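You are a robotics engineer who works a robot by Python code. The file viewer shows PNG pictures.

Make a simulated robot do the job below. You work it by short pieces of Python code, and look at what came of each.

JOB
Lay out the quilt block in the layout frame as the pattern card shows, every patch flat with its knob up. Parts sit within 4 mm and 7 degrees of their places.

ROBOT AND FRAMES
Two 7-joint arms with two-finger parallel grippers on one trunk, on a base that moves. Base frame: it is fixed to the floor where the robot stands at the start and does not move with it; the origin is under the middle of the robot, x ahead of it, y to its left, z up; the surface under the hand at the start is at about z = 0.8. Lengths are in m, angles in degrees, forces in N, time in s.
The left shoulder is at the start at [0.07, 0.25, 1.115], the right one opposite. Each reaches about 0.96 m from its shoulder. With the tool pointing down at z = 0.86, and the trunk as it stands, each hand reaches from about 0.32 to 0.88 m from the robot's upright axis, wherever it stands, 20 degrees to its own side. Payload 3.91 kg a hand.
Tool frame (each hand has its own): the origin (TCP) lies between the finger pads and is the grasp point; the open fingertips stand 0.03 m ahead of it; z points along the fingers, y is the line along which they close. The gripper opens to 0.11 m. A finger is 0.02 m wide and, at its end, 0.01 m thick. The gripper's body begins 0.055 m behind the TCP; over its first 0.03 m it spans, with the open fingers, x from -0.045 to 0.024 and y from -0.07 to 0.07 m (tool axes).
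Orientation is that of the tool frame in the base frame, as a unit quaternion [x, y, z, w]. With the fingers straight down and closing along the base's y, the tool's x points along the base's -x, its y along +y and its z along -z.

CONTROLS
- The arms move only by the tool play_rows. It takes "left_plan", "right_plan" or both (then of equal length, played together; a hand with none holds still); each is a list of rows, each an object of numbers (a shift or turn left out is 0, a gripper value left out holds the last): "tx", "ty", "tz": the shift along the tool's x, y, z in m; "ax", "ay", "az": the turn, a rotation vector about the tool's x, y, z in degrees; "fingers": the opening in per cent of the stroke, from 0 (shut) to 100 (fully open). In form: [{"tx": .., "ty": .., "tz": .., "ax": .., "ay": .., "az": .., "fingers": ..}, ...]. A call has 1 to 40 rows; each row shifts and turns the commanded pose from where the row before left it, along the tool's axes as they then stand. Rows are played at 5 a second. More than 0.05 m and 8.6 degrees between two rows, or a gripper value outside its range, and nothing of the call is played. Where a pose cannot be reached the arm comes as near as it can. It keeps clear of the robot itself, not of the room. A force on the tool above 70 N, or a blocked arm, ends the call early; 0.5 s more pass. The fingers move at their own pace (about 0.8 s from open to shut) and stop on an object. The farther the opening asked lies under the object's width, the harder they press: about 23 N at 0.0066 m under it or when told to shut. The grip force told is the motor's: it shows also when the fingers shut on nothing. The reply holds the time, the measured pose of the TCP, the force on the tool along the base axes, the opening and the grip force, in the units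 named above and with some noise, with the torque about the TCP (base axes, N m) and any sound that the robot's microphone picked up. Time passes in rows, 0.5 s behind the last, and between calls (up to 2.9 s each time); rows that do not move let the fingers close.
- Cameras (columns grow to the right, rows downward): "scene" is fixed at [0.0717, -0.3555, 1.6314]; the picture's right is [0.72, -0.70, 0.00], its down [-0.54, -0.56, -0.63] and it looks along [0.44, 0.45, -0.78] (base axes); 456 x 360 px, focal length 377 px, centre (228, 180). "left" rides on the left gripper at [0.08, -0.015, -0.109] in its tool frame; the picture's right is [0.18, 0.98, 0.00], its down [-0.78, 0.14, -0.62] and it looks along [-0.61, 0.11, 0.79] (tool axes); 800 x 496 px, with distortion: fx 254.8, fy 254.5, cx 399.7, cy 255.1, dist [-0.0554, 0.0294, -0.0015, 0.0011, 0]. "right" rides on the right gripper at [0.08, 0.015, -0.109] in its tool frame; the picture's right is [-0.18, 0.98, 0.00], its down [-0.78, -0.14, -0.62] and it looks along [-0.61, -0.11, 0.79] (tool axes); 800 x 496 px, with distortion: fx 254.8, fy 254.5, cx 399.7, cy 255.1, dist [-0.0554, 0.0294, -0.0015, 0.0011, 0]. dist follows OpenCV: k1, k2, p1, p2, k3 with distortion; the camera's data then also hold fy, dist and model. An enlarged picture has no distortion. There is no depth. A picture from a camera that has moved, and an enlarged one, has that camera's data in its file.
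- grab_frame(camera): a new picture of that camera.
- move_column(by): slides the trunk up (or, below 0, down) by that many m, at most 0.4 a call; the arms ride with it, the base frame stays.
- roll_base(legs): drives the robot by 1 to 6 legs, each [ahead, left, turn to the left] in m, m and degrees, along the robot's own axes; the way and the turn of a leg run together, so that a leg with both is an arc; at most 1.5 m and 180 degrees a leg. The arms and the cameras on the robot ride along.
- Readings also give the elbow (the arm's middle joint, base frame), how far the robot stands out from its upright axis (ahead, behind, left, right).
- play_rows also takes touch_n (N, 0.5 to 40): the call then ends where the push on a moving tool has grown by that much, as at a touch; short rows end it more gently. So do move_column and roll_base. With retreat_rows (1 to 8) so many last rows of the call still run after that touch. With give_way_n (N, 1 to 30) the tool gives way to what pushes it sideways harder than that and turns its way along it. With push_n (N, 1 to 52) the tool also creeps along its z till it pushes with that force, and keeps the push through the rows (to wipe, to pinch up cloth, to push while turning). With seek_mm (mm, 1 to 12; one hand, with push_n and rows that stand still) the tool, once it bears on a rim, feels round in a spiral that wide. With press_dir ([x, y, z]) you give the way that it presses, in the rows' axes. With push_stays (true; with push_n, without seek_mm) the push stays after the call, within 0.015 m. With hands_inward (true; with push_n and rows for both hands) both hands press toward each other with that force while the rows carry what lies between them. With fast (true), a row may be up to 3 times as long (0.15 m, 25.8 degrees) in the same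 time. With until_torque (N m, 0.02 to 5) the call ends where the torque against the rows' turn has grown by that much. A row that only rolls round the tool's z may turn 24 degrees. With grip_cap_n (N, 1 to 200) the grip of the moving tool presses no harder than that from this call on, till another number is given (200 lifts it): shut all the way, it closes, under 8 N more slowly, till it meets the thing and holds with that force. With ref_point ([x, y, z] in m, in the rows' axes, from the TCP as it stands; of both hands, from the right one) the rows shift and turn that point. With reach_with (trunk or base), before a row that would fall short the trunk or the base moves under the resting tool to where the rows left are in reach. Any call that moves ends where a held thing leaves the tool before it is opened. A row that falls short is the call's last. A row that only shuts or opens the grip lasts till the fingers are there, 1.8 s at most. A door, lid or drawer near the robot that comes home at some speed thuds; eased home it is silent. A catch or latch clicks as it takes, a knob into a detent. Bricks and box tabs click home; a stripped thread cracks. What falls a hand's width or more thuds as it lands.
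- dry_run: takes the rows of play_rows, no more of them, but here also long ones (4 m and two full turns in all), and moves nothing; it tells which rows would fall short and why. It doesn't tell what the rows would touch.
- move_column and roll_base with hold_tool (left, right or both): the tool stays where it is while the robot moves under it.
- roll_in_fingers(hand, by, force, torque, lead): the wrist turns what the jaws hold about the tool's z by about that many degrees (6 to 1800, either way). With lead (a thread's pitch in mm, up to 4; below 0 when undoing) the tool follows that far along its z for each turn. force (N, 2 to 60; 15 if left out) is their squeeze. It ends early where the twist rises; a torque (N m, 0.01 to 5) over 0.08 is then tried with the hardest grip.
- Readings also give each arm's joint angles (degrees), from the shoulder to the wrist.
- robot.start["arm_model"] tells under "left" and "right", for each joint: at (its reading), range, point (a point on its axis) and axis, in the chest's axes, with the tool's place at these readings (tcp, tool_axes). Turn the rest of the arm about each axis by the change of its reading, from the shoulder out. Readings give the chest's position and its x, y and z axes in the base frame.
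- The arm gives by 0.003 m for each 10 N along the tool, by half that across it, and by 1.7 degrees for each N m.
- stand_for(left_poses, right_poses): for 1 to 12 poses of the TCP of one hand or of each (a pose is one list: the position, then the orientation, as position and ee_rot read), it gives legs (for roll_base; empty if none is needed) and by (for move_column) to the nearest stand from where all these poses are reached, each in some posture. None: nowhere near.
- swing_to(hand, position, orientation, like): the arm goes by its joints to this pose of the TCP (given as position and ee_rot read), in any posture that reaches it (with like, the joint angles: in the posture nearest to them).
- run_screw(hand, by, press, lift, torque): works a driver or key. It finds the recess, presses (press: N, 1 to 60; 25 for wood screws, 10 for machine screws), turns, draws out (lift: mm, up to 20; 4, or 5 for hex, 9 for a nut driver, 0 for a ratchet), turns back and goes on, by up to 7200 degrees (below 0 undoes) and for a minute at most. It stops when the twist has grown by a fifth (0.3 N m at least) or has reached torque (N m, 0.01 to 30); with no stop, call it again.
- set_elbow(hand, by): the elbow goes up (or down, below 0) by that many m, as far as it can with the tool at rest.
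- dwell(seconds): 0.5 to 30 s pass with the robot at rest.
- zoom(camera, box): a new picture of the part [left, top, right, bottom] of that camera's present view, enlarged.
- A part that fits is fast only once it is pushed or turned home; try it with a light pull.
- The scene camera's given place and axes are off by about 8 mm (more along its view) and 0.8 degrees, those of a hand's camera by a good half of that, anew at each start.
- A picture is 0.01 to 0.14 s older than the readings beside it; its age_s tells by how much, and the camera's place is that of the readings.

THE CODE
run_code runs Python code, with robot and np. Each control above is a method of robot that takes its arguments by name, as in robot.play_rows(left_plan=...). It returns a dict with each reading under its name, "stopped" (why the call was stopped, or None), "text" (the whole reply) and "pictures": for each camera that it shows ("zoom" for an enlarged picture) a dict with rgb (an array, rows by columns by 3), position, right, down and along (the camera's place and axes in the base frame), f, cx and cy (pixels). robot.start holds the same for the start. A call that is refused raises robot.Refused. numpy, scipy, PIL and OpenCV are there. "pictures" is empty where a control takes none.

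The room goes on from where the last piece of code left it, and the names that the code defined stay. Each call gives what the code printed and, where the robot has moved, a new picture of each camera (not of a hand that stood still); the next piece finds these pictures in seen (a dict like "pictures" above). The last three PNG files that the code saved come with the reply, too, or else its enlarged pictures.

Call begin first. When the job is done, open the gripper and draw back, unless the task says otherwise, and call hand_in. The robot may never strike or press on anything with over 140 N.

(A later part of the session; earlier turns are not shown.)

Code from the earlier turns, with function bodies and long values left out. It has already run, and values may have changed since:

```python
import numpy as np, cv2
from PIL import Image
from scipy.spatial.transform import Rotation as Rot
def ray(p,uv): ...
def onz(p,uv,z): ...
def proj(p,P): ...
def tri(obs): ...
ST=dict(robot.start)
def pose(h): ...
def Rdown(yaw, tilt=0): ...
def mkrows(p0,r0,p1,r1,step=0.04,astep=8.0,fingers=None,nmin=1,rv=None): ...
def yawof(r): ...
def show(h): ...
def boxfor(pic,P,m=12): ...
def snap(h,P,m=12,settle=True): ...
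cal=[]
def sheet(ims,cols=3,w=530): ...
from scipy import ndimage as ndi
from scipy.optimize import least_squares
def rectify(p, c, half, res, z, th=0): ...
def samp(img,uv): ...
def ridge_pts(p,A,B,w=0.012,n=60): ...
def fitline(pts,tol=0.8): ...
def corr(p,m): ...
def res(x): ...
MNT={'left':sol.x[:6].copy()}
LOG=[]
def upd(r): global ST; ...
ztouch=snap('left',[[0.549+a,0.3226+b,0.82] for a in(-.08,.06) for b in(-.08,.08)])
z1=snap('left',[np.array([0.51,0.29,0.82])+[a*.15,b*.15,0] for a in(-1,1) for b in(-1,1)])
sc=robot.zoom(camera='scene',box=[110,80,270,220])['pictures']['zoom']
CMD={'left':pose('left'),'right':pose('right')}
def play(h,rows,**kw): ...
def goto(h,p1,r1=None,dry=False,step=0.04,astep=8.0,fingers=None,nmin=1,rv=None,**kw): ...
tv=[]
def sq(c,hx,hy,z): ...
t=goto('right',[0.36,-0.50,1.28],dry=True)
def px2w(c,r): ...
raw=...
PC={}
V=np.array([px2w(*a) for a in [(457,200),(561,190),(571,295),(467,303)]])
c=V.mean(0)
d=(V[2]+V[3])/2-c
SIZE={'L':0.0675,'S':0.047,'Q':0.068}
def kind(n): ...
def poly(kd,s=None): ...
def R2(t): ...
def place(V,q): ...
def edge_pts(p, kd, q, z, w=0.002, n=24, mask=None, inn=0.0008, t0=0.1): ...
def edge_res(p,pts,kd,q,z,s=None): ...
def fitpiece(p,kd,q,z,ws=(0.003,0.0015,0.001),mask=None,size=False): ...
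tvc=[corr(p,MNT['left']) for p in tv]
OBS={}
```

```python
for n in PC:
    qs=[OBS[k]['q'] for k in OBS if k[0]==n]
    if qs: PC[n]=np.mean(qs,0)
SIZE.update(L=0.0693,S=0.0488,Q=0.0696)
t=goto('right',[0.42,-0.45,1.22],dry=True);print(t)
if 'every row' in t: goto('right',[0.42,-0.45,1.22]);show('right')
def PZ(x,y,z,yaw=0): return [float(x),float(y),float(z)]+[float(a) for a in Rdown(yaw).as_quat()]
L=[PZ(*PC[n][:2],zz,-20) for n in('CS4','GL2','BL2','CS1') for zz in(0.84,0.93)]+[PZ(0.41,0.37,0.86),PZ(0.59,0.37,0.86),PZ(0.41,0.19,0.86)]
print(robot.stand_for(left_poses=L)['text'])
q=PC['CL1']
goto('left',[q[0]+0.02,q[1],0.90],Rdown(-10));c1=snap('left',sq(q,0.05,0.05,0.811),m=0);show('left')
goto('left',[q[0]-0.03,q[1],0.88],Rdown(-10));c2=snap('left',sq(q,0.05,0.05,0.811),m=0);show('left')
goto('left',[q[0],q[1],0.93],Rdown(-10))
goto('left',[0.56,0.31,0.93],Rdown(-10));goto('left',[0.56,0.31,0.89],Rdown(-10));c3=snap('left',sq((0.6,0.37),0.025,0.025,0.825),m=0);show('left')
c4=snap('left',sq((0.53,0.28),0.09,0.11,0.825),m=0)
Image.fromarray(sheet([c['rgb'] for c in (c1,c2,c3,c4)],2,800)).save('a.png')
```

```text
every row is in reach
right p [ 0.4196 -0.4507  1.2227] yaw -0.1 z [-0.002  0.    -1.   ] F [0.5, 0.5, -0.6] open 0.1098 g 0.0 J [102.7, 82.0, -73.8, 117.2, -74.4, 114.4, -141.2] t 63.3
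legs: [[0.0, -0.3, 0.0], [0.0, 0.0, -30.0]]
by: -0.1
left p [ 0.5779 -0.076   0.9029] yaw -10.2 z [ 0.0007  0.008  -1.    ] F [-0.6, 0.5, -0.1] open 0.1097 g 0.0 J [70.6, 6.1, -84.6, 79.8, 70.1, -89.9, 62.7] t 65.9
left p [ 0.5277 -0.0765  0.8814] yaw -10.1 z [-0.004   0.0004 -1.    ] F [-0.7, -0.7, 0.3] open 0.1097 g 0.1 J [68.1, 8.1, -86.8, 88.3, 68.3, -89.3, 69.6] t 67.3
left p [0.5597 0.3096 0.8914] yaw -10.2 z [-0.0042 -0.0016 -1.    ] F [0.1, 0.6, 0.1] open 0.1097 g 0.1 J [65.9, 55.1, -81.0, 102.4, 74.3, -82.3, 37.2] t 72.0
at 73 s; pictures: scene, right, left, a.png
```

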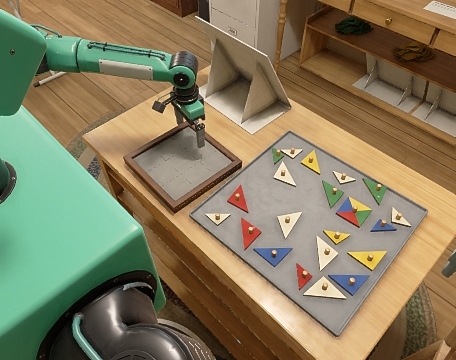

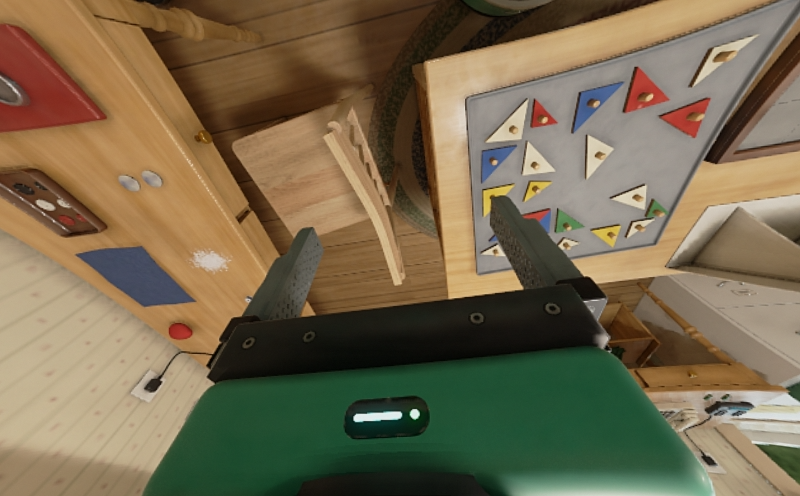

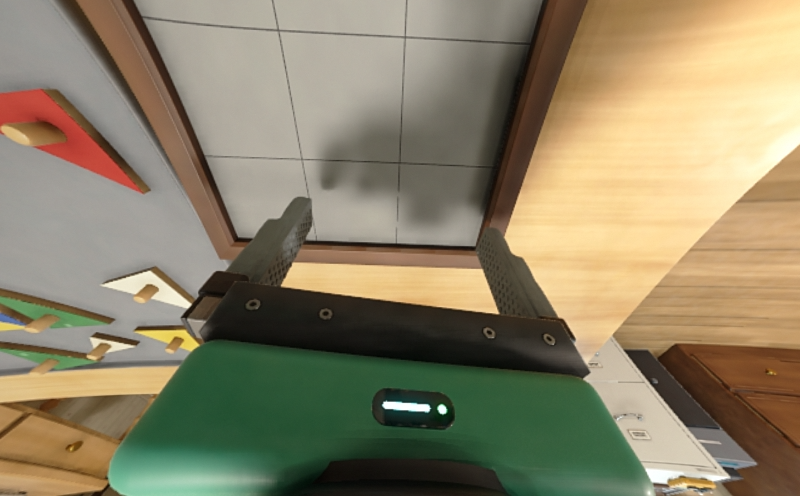

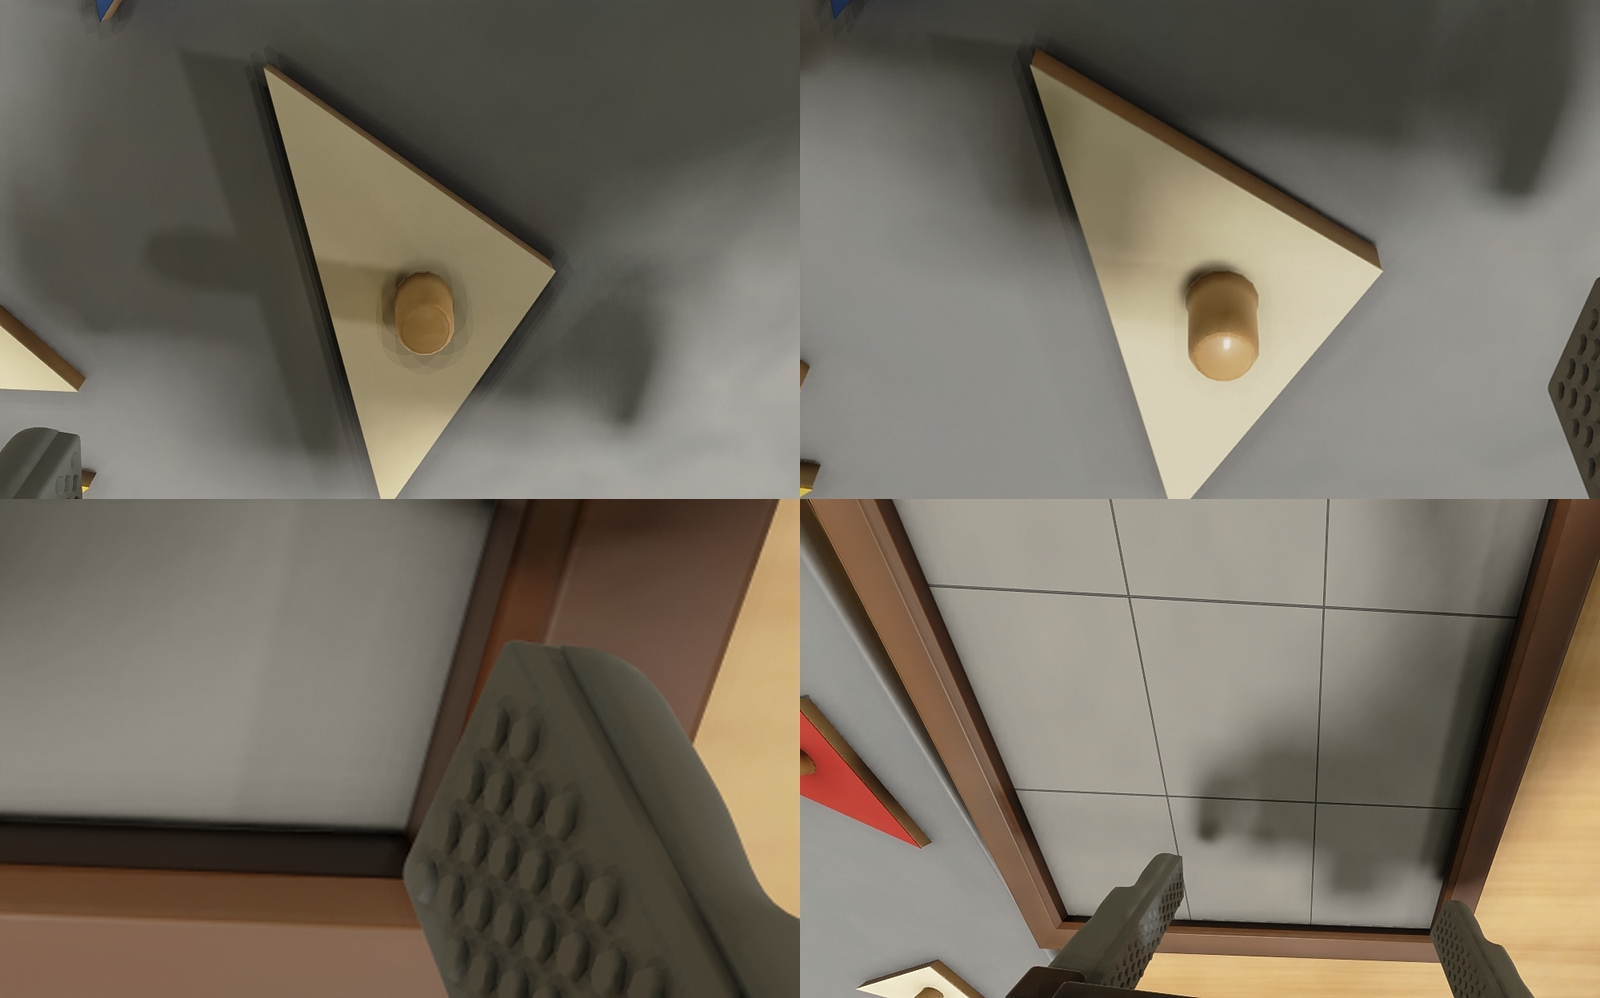

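```python
M=MNT['left'];C1,C2,C3,C4=[corr(c,M) for c in(c1,c2,c3,c4)]
for zz in(0.809,0.811,0.813):
    for p in(C1,C2):
        f=fitpiece(p,'L',PC['CL1'],zz,size=True);print(zz,f['q']*[1000,1000,57.3],f['s'],f['cnt'],f['rms'])
def height(p,uv_known,z_known,uv2):
    P=onz(p,uv_known,z_known)[0]
    so=least_squares(lambda x:proj(p,[P[0],P[1],x[0]])[0]-uv2,[z_known],x_scale=1e-3);return so.x[0]-z_known,so.fun
print('thick',height(C2,[582,270],0.811,[577,245]),height(C2,[231,65],0.811,[235,48]))
f=fitpiece(C2,'L',PC['CL1'],0.811);q=f['q']
for hh in(0,0.01,0.015,0.02): print(hh,proj(C2,[q[0],q[1],0.811+hh]))
R_=rectify(C1,q,0.06,0.00015,0.811)
def fitgrid(p,g0,z=0.8205,w=0.006,pitch=None):
    L=[];E=R2(g0[2]).T
    for ax in(0,1):
        for s in(-1,1):
            A=np.r_[g0[:2]+E[ax]*s*0.035-E[1-ax]*0.098,z];B=np.r_[g0[:2]+E[ax]*s*0.035+E[1-ax]*0.098,z]
            pts=ridge_pts(p,A,B,w,n=100)
            if len(pts)<12: continue
            a,b,n=fitline(pts)
            if n>=12:L.append((ax,s,a,b,int(n)))
    def f(x):
        E=R2(x[2]).T;o=[]
        for ax,s,a,b,n in L: o+=list(((onz(p,[a,b],z)[:,:2]-x[:2])@E[ax]-s*(pitch or x[3])/2)*1000)
        return np.array(o)
    so=least_squares(f,np.r_[g0[:3],0.07],x_scale=1e-3)
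    return so.x,so.fun,L
G=np.array([0.497,0.275,np.radians(-2.3)])
Z1=corr(z1,M);ZT=corr(ztouch,M)
for p in(Z1,ZT,C4):
    x,fun,L=fitgrid(p,G,w=0.01);print(x*[1000,1000,57.3,1000],fun,[l[4] for l in L])
G=x[:3]
# wall profile
im=rectify(C4,G,0.13,0.0002,0.8205,G[2]).astype(float).mean(2)
a=130-(np.arange(1300)+.5)*0.2
for nm,prof in(('x',im[:,500:700].mean(1)),('y',im[500:600].mean(0))):
    g=np.gradient(ndi.gaussian_filter1d(prof,1));
    print(nm,[(round(a[i],1),round(g[i],1)) for i in range(1,1299) if abs(g[i])>1.5 and abs(g[i])>=abs(g[i-1]) and abs(g[i])>=abs(g[i+1])])
print(R2(G[2]).T@(C4['position'][:2]-G[:2]),C4['position'][2]-0.8205)
cc=proj(C1,[q[0],q[1],0.811])
Image.fromarray(R_).save('a.png')
```

```text
0.809 [559.4569 -74.6345 102.8814] 0.07011517327408934 [24, 24, 24] 0.025092585614188402
0.809 [561.1363 -75.2213 102.8132] 0.07072857913644574 [24, 24, 23] 0.043869290392570454
0.811 [558.8099 -74.6553 102.8724] 0.06942949183053408 [24, 24, 24] 0.020892755756720893
0.811 [559.8498 -75.2448 102.7947] 0.06996832936559337 [24, 24, 23] 0.037160194286056096
0.813 [558.173  -74.673  102.8809] 0.06873323462251378 [24, 24, 23] 0.02773715544602389
0.813 [558.5697 -75.2534 102.7975] 0.06919293284171532 [24, 24, 23] 0.03441425819309045
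thick (np.float64(-0.008659098577761482), array([-0.8918,  0.212 ])) (np.float64(-0.007066245123709902), array([0.7341, 0.207 ]))
0 [[401.9002 305.1434]]
0.01 [[402.1636 336.5145]]
0.015 [[402.3029 353.1156]]
0.02 [[402.4479 370.3756]]
[496.8765 275.505   -2.361   69.7385] [ 0.008  -0.0059 -0.0319  0.0298 -0.0053  0.0032 -0.0185  0.0206] [100, 100, 100, 100]
[496.4814 276.3012  -2.3925  69.4202] [ 0.0149 -0.0516 -0.114   0.1507 -0.096   0.1327 -0.0366 -0.0001] [61, 84, 43, 46]
[498.5149 275.2389  -2.4391  69.6338] [ 0.0462 -0.038  -0.0263  0.0182  0.0366 -0.0448 -0.0108  0.0189] [100, 100, 57, 64]
x [(np.float64(129.7), np.float64(4.8)), (np.float64(116.3), np.float64(5.8)), (np.float64(115.3), np.float64(-13.2)), (np.float64(114.1), np.float64(3.1)), (np.float64(112.7), np.float64(-3.2)), (np.float64(109.9), np.float64(-8.8)), (np.float64(106.3), np.float64(-2.2)), (np.float64(104.9), np.float64(18.3)), (np.float64(103.3), np.float64(2.0)), (np.float64(36.1), np.float64(2.0)), (np.float64(35.3), np.float64(-16.2)), (np.float64(34.3), np.float64(15.7)), (np.float64(33.5), np.float64(-2.0)), (np.float64(-34.5), np.float64(-21.8)), (np.float64(-35.3), np.float64(22.1)), (np.float64(-59.9), np.float64(-19.2))]
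y [(np.float64(128.7), np.float64(3.0)), (np.float64(127.9), np.float64(-21.7)), (np.float64(127.1), np.float64(2.9)), (np.float64(126.5), np.float64(-2.5)), (np.float64(112.3), np.float64(-4.7)), (np.float64(111.5), np.float64(2.4)), (np.float64(107.9), np.float64(-4.9)), (np.float64(105.3), np.float64(1.9)), (np.float64(104.7), np.float64(-1.7)), (np.float64(89.7), np.float64(1.7)), (np.float64(36.1), np.float64(1.9)), (np.float64(35.3), np.float64(-14.2)), (np.float64(34.5), np.float64(14.4)), (np.float64(-33.5), np.float64(2.3)), (np.float64(-34.3), np.float64(-19.7)), (np.float64(-35.3), np.float64(20.3)), (np.float64(-36.1), np.float64(-2.3)), (np.float64(-103.1), np.float64(-2.0)), (np.float64(-104.7), np.float64(-21.6)), (np.float64(-105.7), np.float64(2.4)), (np.float64(-110.5), np.float64(14.8)), (np.float64(-111.5), np.float64(-2.0)), (np.float64(-114.7), np.float64(-3.3)), (np.float64(-115.7), np.float64(14.0)), (np.float64(-116.5), np.float64(-11.8))]
[-0.0238  0.0331] 0.18297073408266695
at 73 s; pictures: a.png
```

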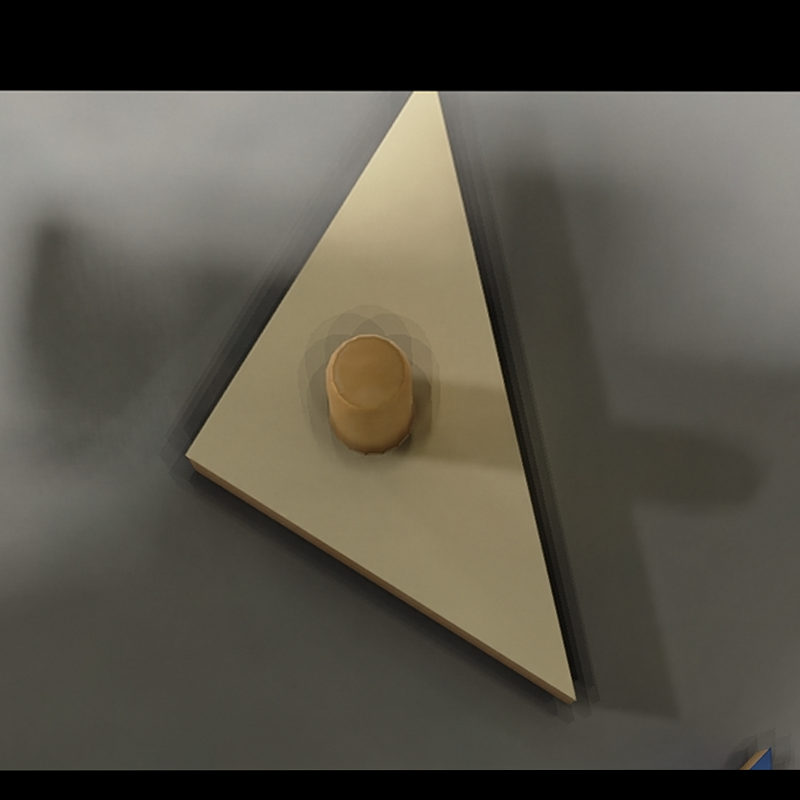

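```python
goto('left',[0.56,0.31,0.93]);goto('left',[0.60,0.02,0.93],Rdown(-10),fingers=0);goto('left',[0.60,0.02,0.85])
r=goto('left',[0.60,0.02,0.825],step=0.001,touch_n=2.0);show('left')
upd(robot.dwell(seconds=1.0));show('left')
ct=snap('left',sq((0.58,0.0),0.11,0.13,0.811),m=0)
goto('left',[0.60,0.02,0.93])
print(goto('left',[0.46,0.05,1.08],Rdown(-150,-15),dry=True))
goto('left',[0.46,0.05,1.08],Rdown(-150,-15));show('left')
```

```text
STOPPED: stopped in row 18 (left hand): the force on the tool changed by as much as was asked; the commanded pose now lies on the row's line, as far along as the tool got
left p [0.6007 0.0208 0.8362] yaw -9.9 z [ 0.0002  0.002  -1.    ] F [-1.1, 0.5, 0.6] open 0.0 g 17.5 J [66.1, 16.8, -86.2, 81.4, 67.5, -83.4, 55.1] t 81.3
left p [0.6005 0.0209 0.8356] yaw -9.9 z [ 0.0002  0.002  -1.    ] F [0.4, 0.5, -0.1] open 0.0 g 17.6 J [66.0, 16.9, -86.2, 81.6, 67.5, -83.4, 55.2] t 82.3
every row is in reach
left p [0.4593 0.0492 1.0792] yaw -149.9 z [-0.2253 -0.1241 -0.9663] F [0.3, 0.0, 0.0] open 0.0 g 17.5 J [79.4, 29.0, -73.2, 112.2, 99.6, -98.5, -66.0] t 88.5
at 89 s; pictures: scene, left, 153_zoom.png
```

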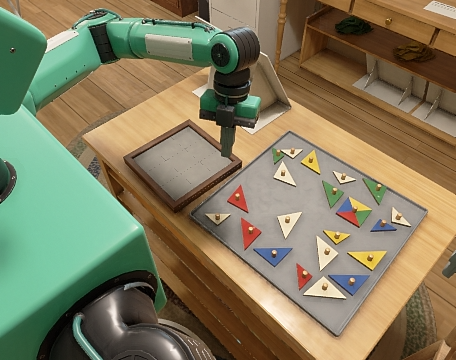

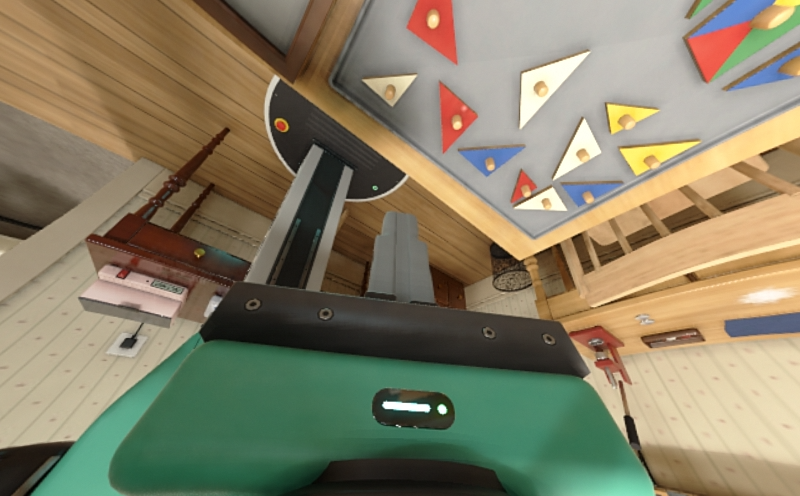

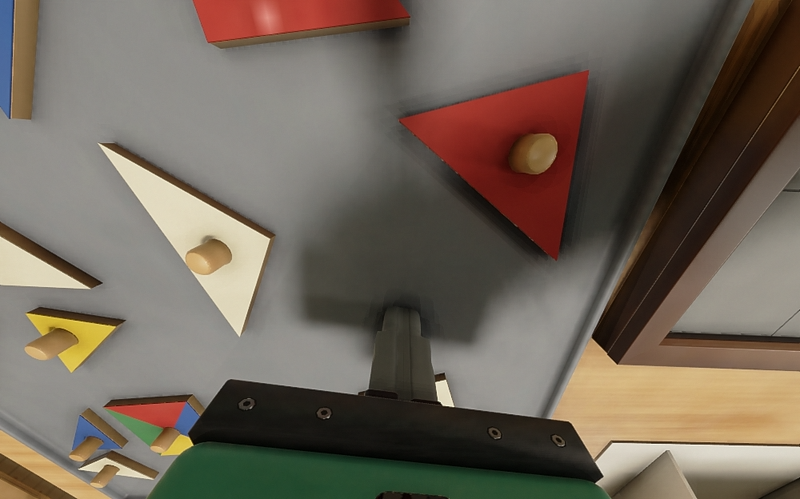

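```python
goto('left',[0.48,0.22,1.08],Rdown(0));show('left')
r=upd(robot.roll_base(legs=[[0,-0.10,0],[0,0,-30]]));print(r['text'])
CMD['left']=pose('left');CMD['right']=pose('right')
```

```text
left p [0.4793 0.22   1.0806] yaw 0.1 z [-0.002 -0.002 -1.   ] F [-0.2, 0.3, -0.7] open 0.0 g 17.6 J [83.7, 52.5, -76.3, 122.1, 91.5, -99.3, 69.3] t 93.3
t: 96.0
left_position: [0.5259, -0.1491, 1.0798]
left_ee_rot: [0.259, 0.966, 0.001, -0.001]
left_force: [0.0, 0.6, -0.6]
left_torque: [0.0, 0.02, 0.01]
left_opening: 0.0
left_grasp_force: 17.4
left_joint angles: [83.8, 52.3, -76.4, 122.0, 91.4, -99.6, 69.4]
left_elbow: [0.5659, 0.2145, 1.21]
right_position: [0.1367, -0.6986, 1.2223]
right_ee_rot: [0.26, 0.965, 0.0, -0.001]
right_force: [-0.9, 0.2, 0.5]
right_torque: [0.01, -0.02, -0.02]
right_opening: 0.1098
right_grasp_force: 0.0
right_joint angles: [104.9, 82.1, -76.4, 117.0, -74.3, 114.0, -141.6]
right_elbow: [-0.201, -0.7292, 1.2591]
trunk travel left (down, up): [-0.669, 0.271]
robot x, y, heading: [0.0053, -0.1007, -30.0]
stands out: [0.53, 0.29, 0.629, 0.717]
chest position: [0.0026, -0.1017, 1.2344]
chest axes: [[0.8648, -0.502, -0.0031], [0.502, 0.8648, 0.0001], [0.0026, -0.0017, 1.0]]
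at 96 s; pictures: scene, right, left
```

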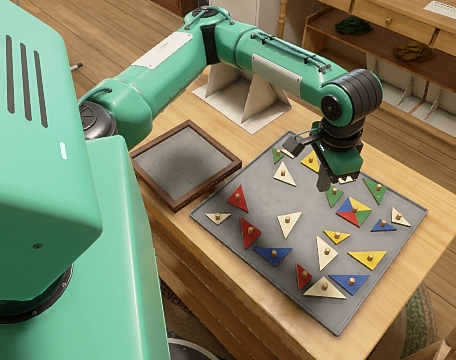

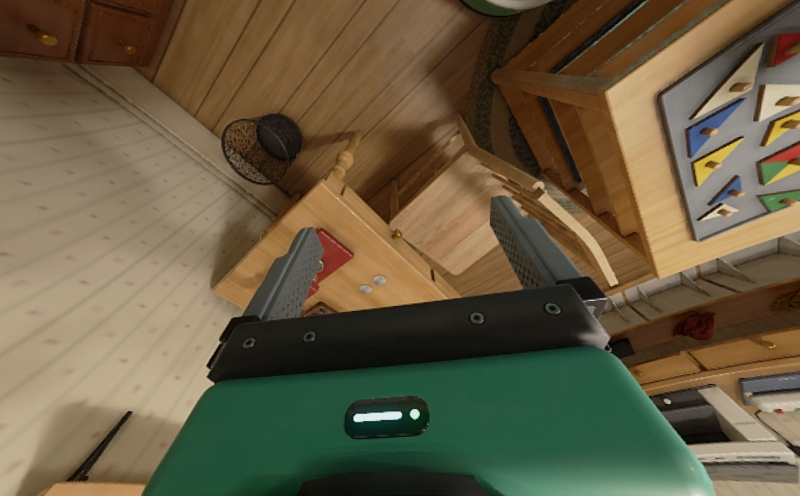

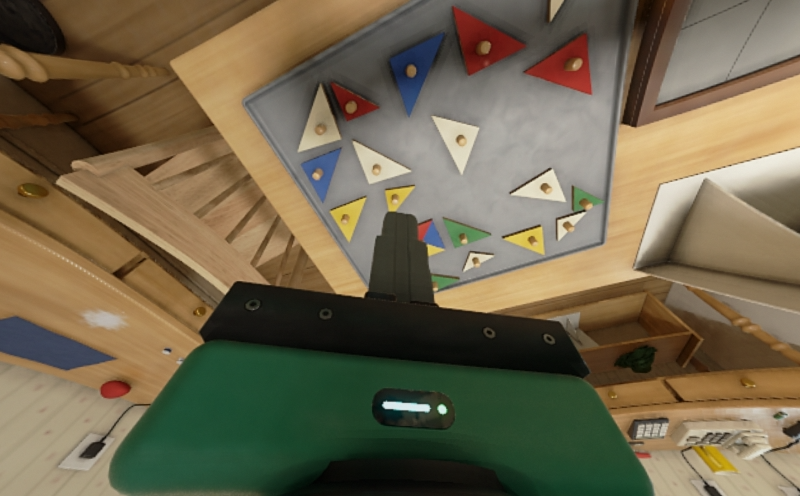

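```python
ZP=0.8136; ZF=0.8205
for n in('CS4','GL2','BL2','CS1','CS2','CL4','RS'):
    print(n,goto('left',[*PC[n][:2],0.845],Rdown(-30),dry=True))
for xy in((0.41,0.37),(0.59,0.36),(0.41,0.19),(0.59,0.18)):
    print(xy,goto('left',[*xy,0.86],Rdown(-0),dry=True))
goto('left',[0.52,0.1,1.0],Rdown(-10));goto('left',[0.51,0.275,0.90],Rdown(-10));goto('left',[0.51,0.275,0.87],Rdown(-10));show('left')
exp=[]
def look_grid():
    c=snap('left',sq(G,0.075,0.075,ZF),m=0);x,fun,L=fitgrid(corr(c,M),G,w=0.008)
    c['L']=L;c['cmd']=CMD['left'];c['fit']=x;exp.append(c)
    p,r_=pose('left');pc,rc=CMD['left']
    print('cmd',np.round(pc*1000,1),'read-cmd',np.round((p-pc)*1000,1),np.round(np.degrees((r_*rc.inv()).as_rotvec()),2),'grid',np.round(x*[1000,1000,57.3,1000],2),len(L))
look_grid()
for d in([1,0,0],[1,0,0],[-1,0,0],[-1,0,0],[0,1,0],[0,1,0],[0,-1,0],[0,-1,0],[0,0,-5],[0,0,-5],[0,0,10]):
    goto('left',CMD['left'][0]+np.array(d)/1000);look_grid()
```

```text
CS4 every row is in reach
GL2 every row is in reach
BL2 every row is in reach
CS1 every row is in reach
CS2 every row is in reach
CL4 every row is in reach
RS every row is in reach
(0.41, 0.37) every row is in reach
(0.59, 0.36) every row is in reach
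(0.41, 0.19) every row is in reach
(0.59, 0.18) every row is in reach
left p [0.5108 0.2745 0.8711] yaw -10.0 z [ 0.  0. -1.] F [-0.1, 0.5, 0.0] open 0.0 g 18.2 J [61.4, 110.5, -100.1, 121.4, 77.9, -53.5, 34.2] t 101.7
cmd [510. 275. 870.] read-cmd [ 0.8 -0.8  0.8] [0.12 0.1  0.02] grid [498.52 274.59  -2.4   69.78] 4
cmd [511. 275. 870.] read-cmd [ 1.3 -1.4  0.8] [0.12 0.1  0.02] grid [498.42 275.54  -2.4   69.6 ] 4
cmd [512. 275. 870.] read-cmd [ 0.1 -1.4  2.5] [-0.   -0.    0.02] grid [498.65 275.6   -2.45  69.61] 4
cmd [511. 275. 870.] read-cmd [ 1.4 -0.9  0.9] [0.12 0.1  0.02] grid [499.1  275.66  -2.32  69.85] 4
cmd [510. 275. 870.] read-cmd [ 0.  -1.4  1.4] [0.12 0.1  0.02] grid [498.06 274.6   -2.41  69.52] 4
cmd [510. 276. 870.] read-cmd [ 0.3 -0.4  1. ] [0.12 0.1  0.02] grid [497.07 275.51  -2.45  69.83] 4
cmd [510. 277. 870.] read-cmd [-0.9 -0.9  0.8] [0.12 0.1  0.02] grid [498.09 275.21  -2.37  69.58] 4
cmd [510. 276. 870.] read-cmd [-0.8 -1.5  1.4] [0.12 0.1  0.02] grid [496.8  275.45  -2.42  69.48] 4
cmd [510. 275. 870.] read-cmd [-0.1 -1.7  1.6] [0.12 0.1  0.02] grid [496.91 275.65  -2.44  69.46] 4
cmd [510. 275. 865.] read-cmd [ 1.5 -0.7  0.2] [0.12 0.1  0.02] grid [497.55 276.24  -2.39  70.08] 4
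cmd [510. 275. 860.] read-cmd [ 1.9 -1.6  0.4] [0.12 0.1  0.02] grid [499.03 276.16  -2.44  69.85] 4
cmd [510. 275. 870.] read-cmd [ 0.  -1.4  2.3] [0.12 0.1  0.02] grid [497.34 274.86  -2.46  70.04] 4
at 114 s; pictures: scene, left, 213_zoom.png, 217_zoom.png, 221_zoom.png
```

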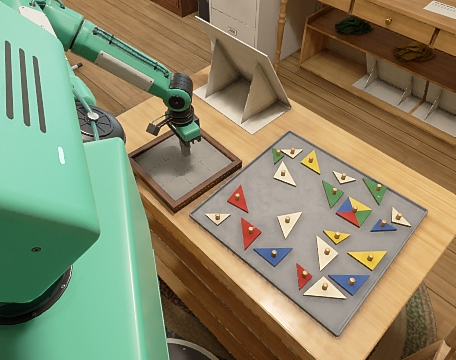

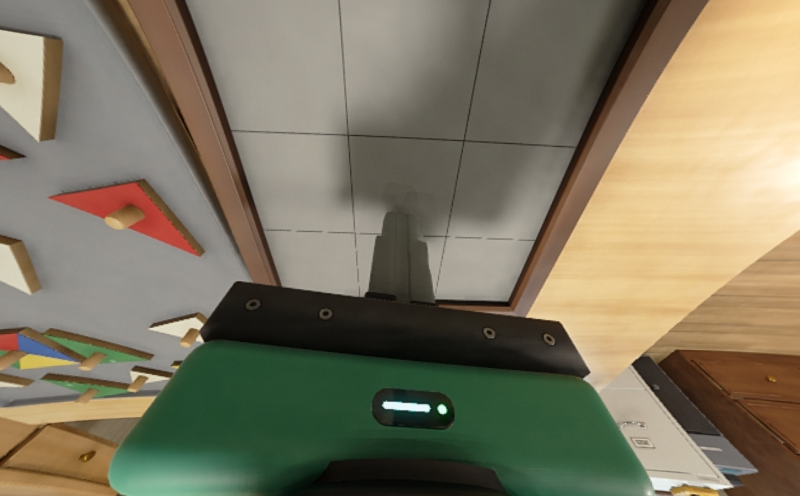

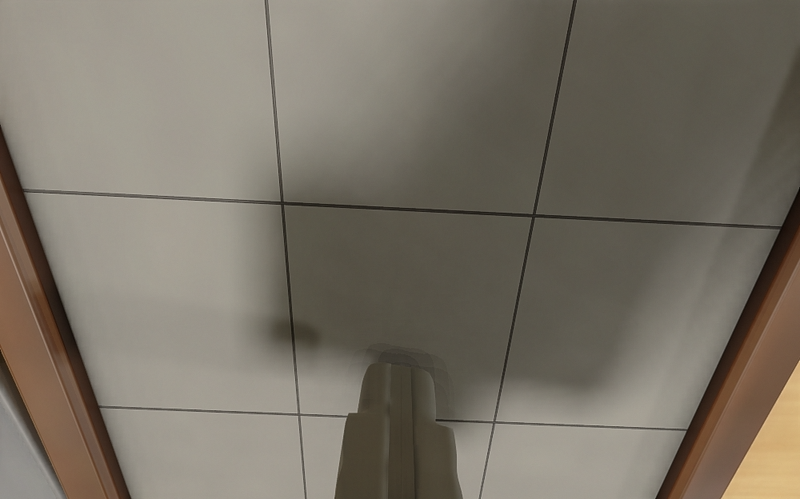

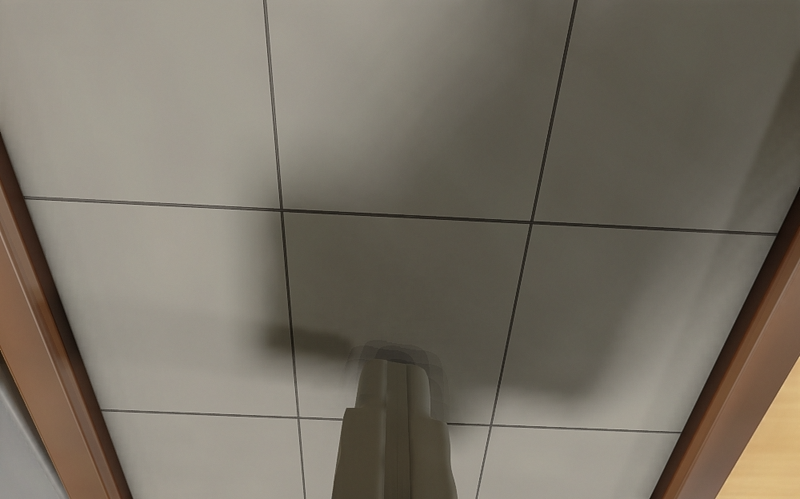

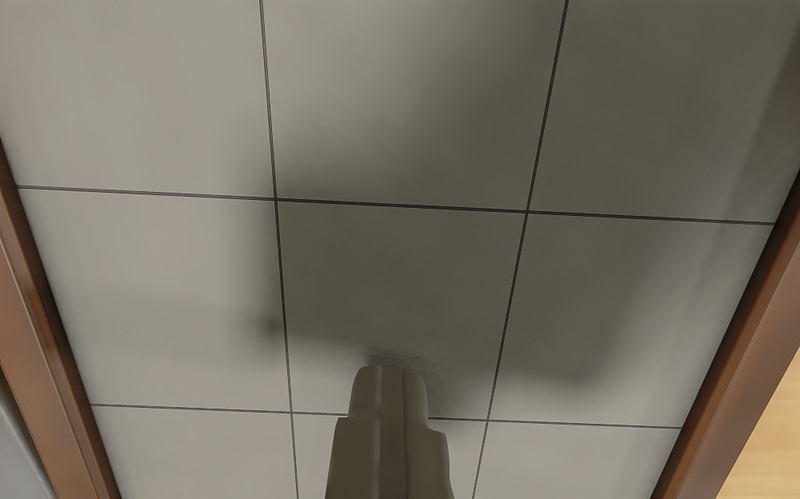

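```python
print(ST['left_elbow'])
PIT=0.0697
G=np.array([0.498,0.2753,np.radians(-2.4)])
def moved(p,d):
    q=dict(p);R=Rot.from_rotvec(d[3:6]).as_matrix();q['position']=p['position']+d[:3]
    for k in('right','down','along'): q[k]=R@p[k]
    return q
def tcp_from_cam(pc,p_nom,tcp):
    # tool pose that goes with camera pose pc, given nominal picture (already mount-corrected) and its reading
    R1=np.c_[p_nom['right'],p_nom['down'],p_nom['along']];R2_=np.c_[pc['right'],pc['down'],pc['along']]
    D=R2_@R1.T
    return pc['position']+D@(tcp[0]-p_nom['position']),Rot.from_matrix(D)*tcp[1]
for c in exp:
    p=corr(c,M);E=R2(G[2]).T
    def f(d):
        q=moved(p,d);o=[]
        for ax,s,a,b,n in c['L']: o+=list(((onz(q,[a,b],ZF)[:,:2]-G[:2])@E[ax]-s*PIT/2)*1000/0.03)
        return np.r_[o,d[:3]/0.002,d[3:]/0.003]
    so=least_squares(f,np.zeros(6),x_scale=1e-3)
    tp,tr=tcp_from_cam(moved(p,so.x),p,c['tcp'])
    print(np.round(c['cmd'][0]*1000,1),'vis-cmd',np.round((tp-c['cmd'][0])*1000,2),np.round(np.degrees((tr*c['cmd'][1].inv()).as_rotvec()),2),'read-vis',np.round((c['tcp'][0]-tp)*1000,2),round(np.std(so.fun[:-6])*0.03,3))
```

```text
[0.2845, 0.4649, 1.286]
[510. 275. 870.] vis-cmd [ 0.4  -0.05  0.62] [ 0.08  0.15 -0.  ] read-vis [ 0.4  -0.75  0.18] 0.003
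[511. 275. 870.] vis-cmd [ 0.79 -1.51  1.05] [-0.02  0.12 -0.02] read-vis [ 0.51  0.11 -0.25] 0.006
[512. 275. 870.] vis-cmd [-0.62 -1.54  2.71] [-0.16  0.02  0.02] read-vis [ 0.72  0.14 -0.21] 0.004
[511. 275. 870.] vis-cmd [ 0.43 -1.22  0.55] [ 0.07  0.09 -0.08] read-vis [0.97 0.32 0.35] 0.003
[510. 275. 870.] vis-cmd [-0.2  -0.59  1.83] [ 0.01  0.16 -0.01] read-vis [ 0.2  -0.81 -0.43] 0.006
[510. 276. 870.] vis-cmd [ 1.32 -0.51  0.69] [0.03 0.05 0.04] read-vis [-1.02  0.11  0.31] 0.003
[510. 277. 870.] vis-cmd [-1.14 -0.77  1.07] [ 0.08  0.07 -0.03] read-vis [ 0.24 -0.13 -0.27] 0.003
[510. 276. 870.] vis-cmd [ 0.18 -1.55  1.91] [0.02 0.11 0.01] read-vis [-0.98  0.05 -0.51] 0.005
[510. 275. 870.] vis-cmd [ 0.77 -1.93  2.17] [-0.    0.14  0.02] read-vis [-0.87  0.23 -0.57] 0.007
[510. 275. 865.] vis-cmd [ 2.37 -1.5  -0.63] [-0.04  0.15 -0.04] read-vis [-0.87  0.8   0.83] 0.006
[510. 275. 860.] vis-cmd [ 0.99 -2.31  0.07] [-0.06  0.05 -0.  ] read-vis [0.91 0.71 0.33] 0.003
[510. 275. 870.] vis-cmd [ 1.01 -0.83  1.5 ] [0.01 0.09 0.04] read-vis [-1.01 -0.57  0.8 ] 0.005
at 114 s; pictures: none, as the robot has not moved
```

```python
def vis_pose(tag='',settle=False):
    c=snap('left',sq(G,0.075,0.075,ZF),m=0,settle=settle);p=corr(c,M);x,fun,L=fitgrid(p,G,w=0.008);E=R2(G[2]).T
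    def f(d):
        q=moved(p,d);o=[]
        for ax,s,a,b,n in L: o+=list(((onz(q,[a,b],ZF)[:,:2]-G[:2])@E[ax]-s*PIT/2)*1000/0.03)
        return np.r_[o,d[:3]/0.002,d[3:]/0.003]
    so=least_squares(f,np.zeros(6),x_scale=1e-3)
    tp,tr=tcp_from_cam(moved(p,so.x),p,c['tcp'])
    pc,rc=CMD['left']
    print(tag,'t',ST['t'],np.round(pc*1000,1),'vis-cmd',np.round((tp-pc)*1000,2),np.round(np.degrees((tr*rc.inv()).as_rotvec()),2),'read-cmd',np.round((c['tcp'][0]-pc)*1000,2),'chest',ST['chest position'],ST['left_joint angles'])
for i in range(2): vis_pose('rest',True)
for i in range(3): play('left',[{}]);vis_pose('zero')
for i in range(2): play('left',[{}]*5);vis_pose('zero5')
for fg in(12,20,12): play('left',[{'fingers':fg}]);vis_pose('fing')
for i in range(4): goto('left',CMD['left'][0]+[0.0002,0,0]);vis_pose('0.2mm')
vis_pose('rest',True)
for i in range(4): goto('left',CMD['left'][0]+[-0.001,0,0],nmin=10);vis_pose('1mm/10')
for i in range(4): goto('left',CMD['left'][0]+[0.001,0,0],touch_n=10);vis_pose('1mm touch')
```

```text
rest t 114.1 [510. 275. 870.] vis-cmd [ 1.02 -0.75  1.41] [0.03 0.1  0.04] read-cmd [ 0.  -1.4  2.2] chest [0.0028, -0.1009, 1.2309] [60.8, 110.4, -99.7, 121.5, 77.9, -53.3, 34.4]
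rest t 114.6 [510. 275. 870.] vis-cmd [ 1.02 -0.75  1.42] [0.02 0.1  0.04] read-cmd [ 0.  -1.4  2.2] chest [0.0028, -0.1009, 1.2309] [60.8, 110.4, -99.7, 121.5, 77.9, -53.3, 34.4]
zero t 114.8 [510. 275. 870.] vis-cmd [ 1.13 -0.75  1.41] [0.01 0.1  0.04] read-cmd [ 0.1 -1.4  2.2] chest [0.0028, -0.1009, 1.2309] [60.8, 110.4, -99.7, 121.5, 77.9, -53.3, 34.4]
zero t 115.1 [510. 275. 870.] vis-cmd [ 1.13 -0.74  1.41] [0.02 0.1  0.04] read-cmd [ 0.1 -1.4  2.2] chest [0.0028, -0.1009, 1.2309] [60.8, 110.4, -99.7, 121.5, 77.9, -53.3, 34.4]
zero t 115.4 [510. 275. 870.] vis-cmd [ 1.14 -0.83  1.39] [0.02 0.1  0.05] read-cmd [ 0.1 -1.4  2.2] chest [0.0028, -0.1009, 1.2309] [60.8, 110.4, -99.7, 121.5, 77.9, -53.3, 34.4]
zero5 t 116.5 [510. 275. 870.] vis-cmd [ 1.02 -0.74  1.41] [0.02 0.1  0.04] read-cmd [ 0.  -1.4  2.2] chest [0.0028, -0.1009, 1.2309] [60.8, 110.4, -99.7, 121.5, 77.9, -53.3, 34.4]
zero5 t 117.6 [510. 275. 870.] vis-cmd [ 1.14 -0.83  1.39] [0.02 0.11 0.04] read-cmd [ 0.1 -1.4  2.2] chest [0.0028, -0.1009, 1.2309] [60.8, 110.4, -99.7, 121.5, 77.9, -53.3, 34.4]
fing t 118.2 [510. 275. 870.] vis-cmd [ 1.21 -0.36  1.7 ] [0.01 0.1  0.04] read-cmd [ 0.2 -1.   2.5] chest [0.0028, -0.1009, 1.2309] [60.8, 110.4, -99.6, 121.5, 78.0, -53.4, 34.3]
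fing t 118.8 [510. 275. 870.] vis-cmd [ 0.66 -1.52  1.56] [-0.02  0.25 -0.05] read-cmd [-0.1 -1.5  1.4] chest [0.0028, -0.1009, 1.2309] [60.8, 110.5, -99.5, 121.6, 78.0, -53.5, 34.3]
fing t 119.4 [510. 275. 870.] vis-cmd [-0.36 -1.58  0.48] [-0.01  0.24 -0.04] read-cmd [ 0.3 -1.   1. ] chest [0.0028, -0.1008, 1.2309] [60.8, 110.4, -99.6, 121.4, 78.0, -53.4, 34.3]
0.2mm t 119.8 [510.2 275.  870. ] vis-cmd [ 0.94 -0.27  2.11] [-0.02  0.23 -0.07] read-cmd [0.8 0.2 1.8] chest [0.0028, -0.1009, 1.2309] [60.8, 110.3, -99.5, 121.4, 78.1, -53.5, 34.2]
0.2mm t 120.1 [510.4 275.  870. ] vis-cmd [ 0.76 -0.29  2.1 ] [-0.01  0.22 -0.06] read-cmd [0.6 0.2 1.8] chest [0.0028, -0.1009, 1.2309] [60.8, 110.3, -99.5, 121.4, 78.1, -53.5, 34.2]
0.2mm t 120.4 [510.6 275.  870. ] vis-cmd [ 0.59 -0.32  2.09] [-0.    0.25 -0.06] read-cmd [0.4 0.2 1.8] chest [0.0028, -0.1009, 1.2309] [60.8, 110.3, -99.5, 121.4, 78.1, -53.5, 34.2]
0.2mm t 120.7 [510.8 275.  870. ] vis-cmd [ 0.38 -0.32  2.1 ] [-0.01  0.26 -0.06] read-cmd [0.2 0.2 1.8] chest [0.0028, -0.1009, 1.2309] [60.8, 110.3, -99.5, 121.4, 78.1, -53.5, 34.2]
rest t 121.2 [510.8 275.  870. ] vis-cmd [ 0.36 -0.32  2.1 ] [-0.01  0.25 -0.06] read-cmd [0.2 0.2 1.8] chest [0.0028, -0.1009, 1.2309] [60.8, 110.3, -99.5, 121.4, 78.1, -53.5, 34.2]
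1mm/10 t 123.4 [509.8 275.  870. ] vis-cmd [ 1.78 -2.05  2.79] [-0.1   0.21 -0.13] read-cmd [ 1.  -1.1  2.2] chest [0.0028, -0.1009, 1.2309] [60.8, 110.4, -99.5, 121.5, 78.1, -53.5, 34.3]
1mm/10 t 125.5 [508.8 275.  870. ] vis-cmd [ 2.27 -1.76  2.4 ] [-0.09  0.17 -0.12] read-cmd [ 1.6 -0.8  1.9] chest [0.0028, -0.1009, 1.2309] [60.7, 110.4, -99.5, 121.5, 78.0, -53.5, 34.3]
1mm/10 t 127.6 [507.8 275.  870. ] vis-cmd [ 0.82 -0.17  0.96] [ 0.06  0.27 -0.06] read-cmd [ 1.1 -0.3  1.2] chest [0.0028, -0.1009, 1.2309] [60.6, 110.5, -99.7, 121.6, 77.9, -53.2, 34.4]
1mm/10 t 129.7 [506.8 275.  870. ] vis-cmd [ 0.82 -1.1   0.84] [-0.    0.21  0.04] read-cmd [ 1.  -1.2  0.8] chest [0.0028, -0.1009, 1.2309] [60.6, 110.6, -99.7, 121.9, 77.8, -53.2, 34.5]
1mm touch t 130.2 [507.8 275.  870. ] vis-cmd [ 0.9  -1.2   3.73] [ 0.    0.21 -0.02] read-cmd [ 0.6 -0.9  3.1] chest [0.0028, -0.1009, 1.2309] [60.6, 110.6, -99.6, 121.8, 77.8, -53.4, 34.5]
1mm touch t 130.7 [508.8 275.  870. ] vis-cmd [ 2.75 -1.49  0.42] [-0.01  0.23 -0.  ] read-cmd [ 1.8 -0.8  0.7] chest [0.0028, -0.1009, 1.2309] [60.6, 110.4, -99.5, 121.5, 78.0, -53.3, 34.3]
1mm touch t 131.3 [509.8 275.  870. ] vis-cmd [ 0.7  -1.07  2.22] [ 0.05  0.23 -0.01] read-cmd [ 0.6 -1.1  1.5] chest [0.0028, -0.1009, 1.2309] [60.6, 110.3, -99.4, 121.4, 78.1, -53.4, 34.3]
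1mm touch t 131.9 [510.8 275.  870. ] vis-cmd [-0.07 -0.67  2.6 ] [ 0.07  0.24 -0.01] read-cmd [-0.2 -0.7  1.8] chest [0.0028, -0.1009, 1.2309] [60.6, 110.4, -99.4, 121.4, 78.2, -53.5, 34.2]
at 132 s; pictures: scene, left, 285_zoom.png, 288_zoom.png, 291_zoom.png
```

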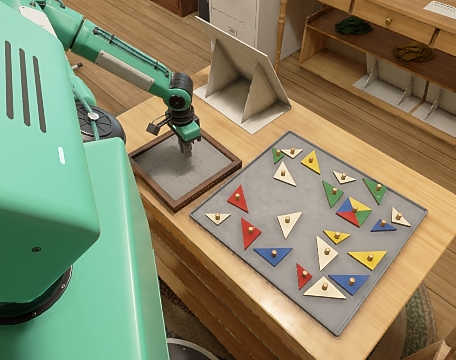

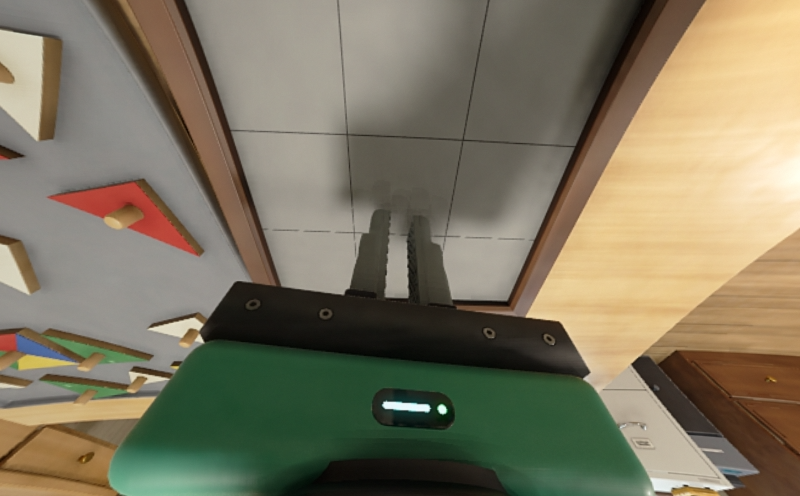

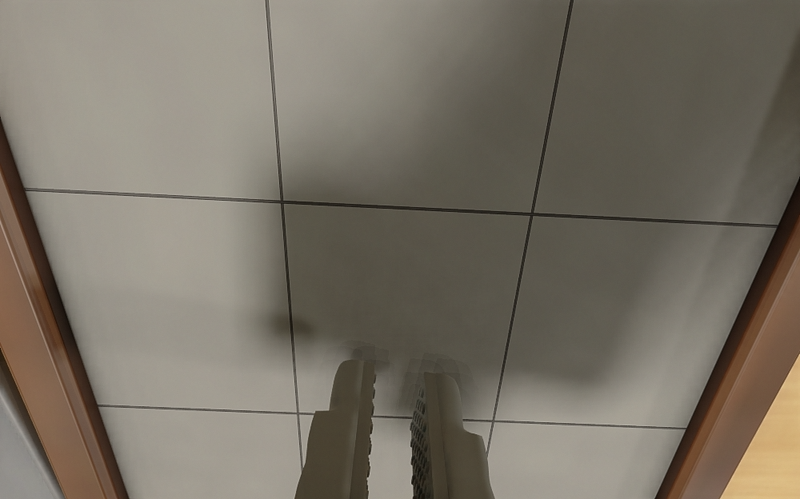

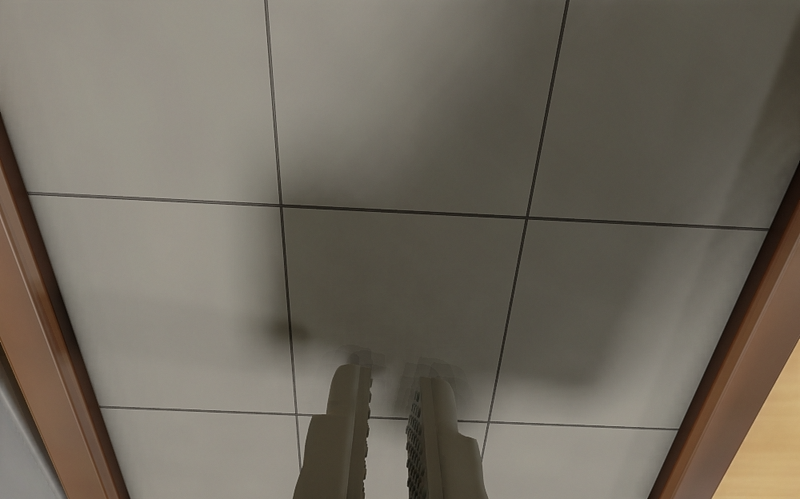

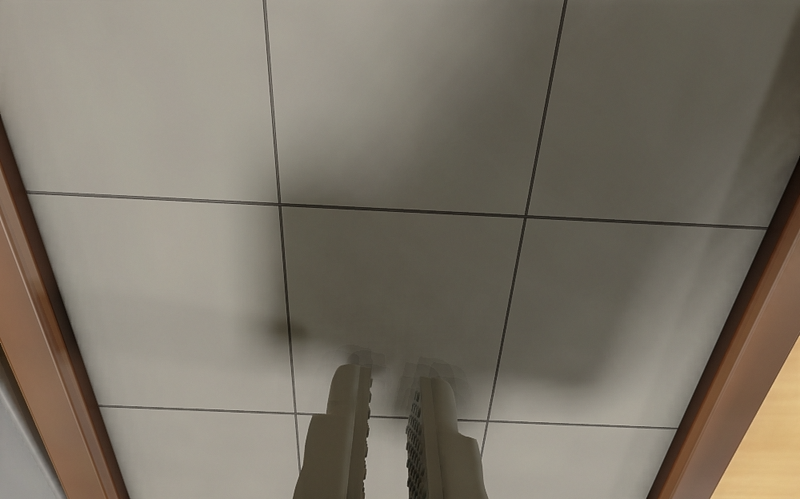

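```python
def camtool(c):
    p,r=c['tcp'];Rc=np.c_[c['right'],c['down'],c['along']]
    return r.inv().apply(c['position']-p),r.inv()*Rot.from_matrix(Rc)
ctl=[camtool(c) for c in exp+cal+tv]
print(np.round(np.array([a for a,b in ctl])*1000,1).T)
RCT=Rot.concatenate([b for a,b in ctl]).mean();print(RCT.as_matrix().T)
print(np.round(np.degrees([(RCT.inv()*b).as_rotvec() for a,b in ctl]),2).T)
TCT=np.array([0.08,-0.015,-0.109])
def withpose(c,tp,tr,m):
    q=dict(c);q['position']=tp+tr.apply(TCT);q['right'],q['down'],q['along']=(tr*RCT).as_matrix().T
    return corr(q,m)
for c in exp:
    p=withpose(c,*c['cmd'],M);E=R2(G[2]).T
    def f(d):
        q=moved(p,d);o=[]
        for ax,s,a,b,n in c['L']: o+=list(((onz(q,[a,b],ZF)[:,:2]-G[:2])@E[ax]-s*PIT/2)*1000/0.03)
        return np.r_[o,d[:3]/0.002,d[3:]/0.003]
    so=least_squares(f,np.zeros(6),x_scale=1e-3)
    tp,tr=tcp_from_cam(moved(p,so.x),p,c['cmd'])
    print(np.round(c['cmd'][0]*1000,1),'vis-cmd',np.round((tp-c['cmd'][0])*1000,2),np.round(np.degrees((tr*c['cmd'][1].inv()).as_rotvec()),2),'read-vis',np.round((c['tcp'][0]-tp)*1000,2))
```

```text
[[  79.    79.6   78.1   78.8   77.7   79.6   78.    79.4   79.9   80.9   79.3   79.6   78.4   79.5   79.1   79.9   79.7   78.    77.5   81.3   79.9   80.4
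    79.7   79.8   79.4   78.4]
 [ -15.8  -15.   -14.6  -15.1  -15.9  -15.9  -15.1  -14.6  -14.4  -14.8  -14.4  -15.6  -15.   -16.   -15.3  -15.2  -16.9  -15.4  -14.9  -11.9  -14.3  -13.
   -15.5  -14.3  -13.8  -14.5]
 [-108.6 -108.6 -106.6 -109.  -107.9 -108.5 -108.5 -107.9 -107.9 -110.6 -109.5 -108.1 -107.6 -108.4 -107.8 -107.9 -107.5 -108.3 -108.7 -106.8 -108.6 -108.9
  -106.9 -107.1 -108.3 -107.3]]
[[ 0.1785  0.9839  0.0002]
 [-0.7755  0.1407 -0.6155]
 [-0.6056  0.1097  0.7881]]
[[-0.09 -0.04  0.04 -0.02 -0.09  0.03  0.01 -0.05 -0.08 -0.07  0.02 -0.04  0.04  0.11  0.04  0.09  0.01  0.07 -0.15  0.14  0.13 -0.02 -0.25 -0.    0.14  0.03]
 [-0.09  0.03  0.07 -0.03 -0.   -0.08 -0.08 -0.06 -0.03  0.04  0.02 -0.06 -0.03  0.03 -0.06 -0.17 -0.1   0.1   0.08  0.08  0.    0.03  0.14 -0.02  0.11  0.06]
 [-0.06 -0.01  0.1  -0.12 -0.02 -0.   -0.09 -0.03  0.01 -0.02  0.02  0.01 -0.01  0.1  -0.   -0.1   0.01  0.16  0.09  0.05  0.09 -0.03 -0.   -0.06 -0.03 -0.04]]
[510. 275. 870.] vis-cmd [ 1.45 -1.22  0.3 ] [-0.03  0.06 -0.01] read-vis [-0.65  0.42  0.5 ]
[511. 275. 870.] vis-cmd [ 1.25 -1.49  0.66] [-0.01  0.07  0.01] read-vis [0.05 0.09 0.14]
[512. 275. 870.] vis-cmd [ 1.29 -1.27  0.26] [-0.05  0.05 -0.01] read-vis [-1.19 -0.13  2.24]
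[511. 275. 870.] vis-cmd [ 1.64 -1.57  0.52] [-0.03  0.06 -0.01] read-vis [-0.24  0.67  0.38]
[510. 275. 870.] vis-cmd [ 2.06 -1.86  0.82] [-0.01  0.07  0.  ] read-vis [-2.06  0.46  0.58]
[510. 276. 870.] vis-cmd [ 1.45 -1.67  0.1 ] [-0.04  0.07 -0.01] read-vis [-1.15  1.27  0.9 ]
[510. 277. 870.] vis-cmd [ 0.84 -1.42  0.51] [-0.03  0.07 -0.01] read-vis [-1.74  0.52  0.29]
[510. 276. 870.] vis-cmd [ 0.96 -1.44  0.83] [-0.05  0.06 -0.01] read-vis [-1.76 -0.06  0.57]
[510. 275. 870.] vis-cmd [ 1.1  -1.46  1.13] [-0.02  0.06 -0.01] read-vis [-1.2  -0.24  0.47]
[510. 275. 865.] vis-cmd [ 1.68 -1.07  1.01] [-0.03  0.08 -0.  ] read-vis [-0.18  0.37 -0.81]
[510. 275. 860.] vis-cmd [ 1.74 -1.81  0.49] [-0.04  0.06 -0.01] read-vis [ 0.16  0.21 -0.09]
[510. 275. 870.] vis-cmd [ 1.37 -1.62  0.6 ] [-0.03  0.05 -0.  ] read-vis [-1.37  0.22  1.7 ]
at 132 s; pictures: none, as the robot has not moved
```

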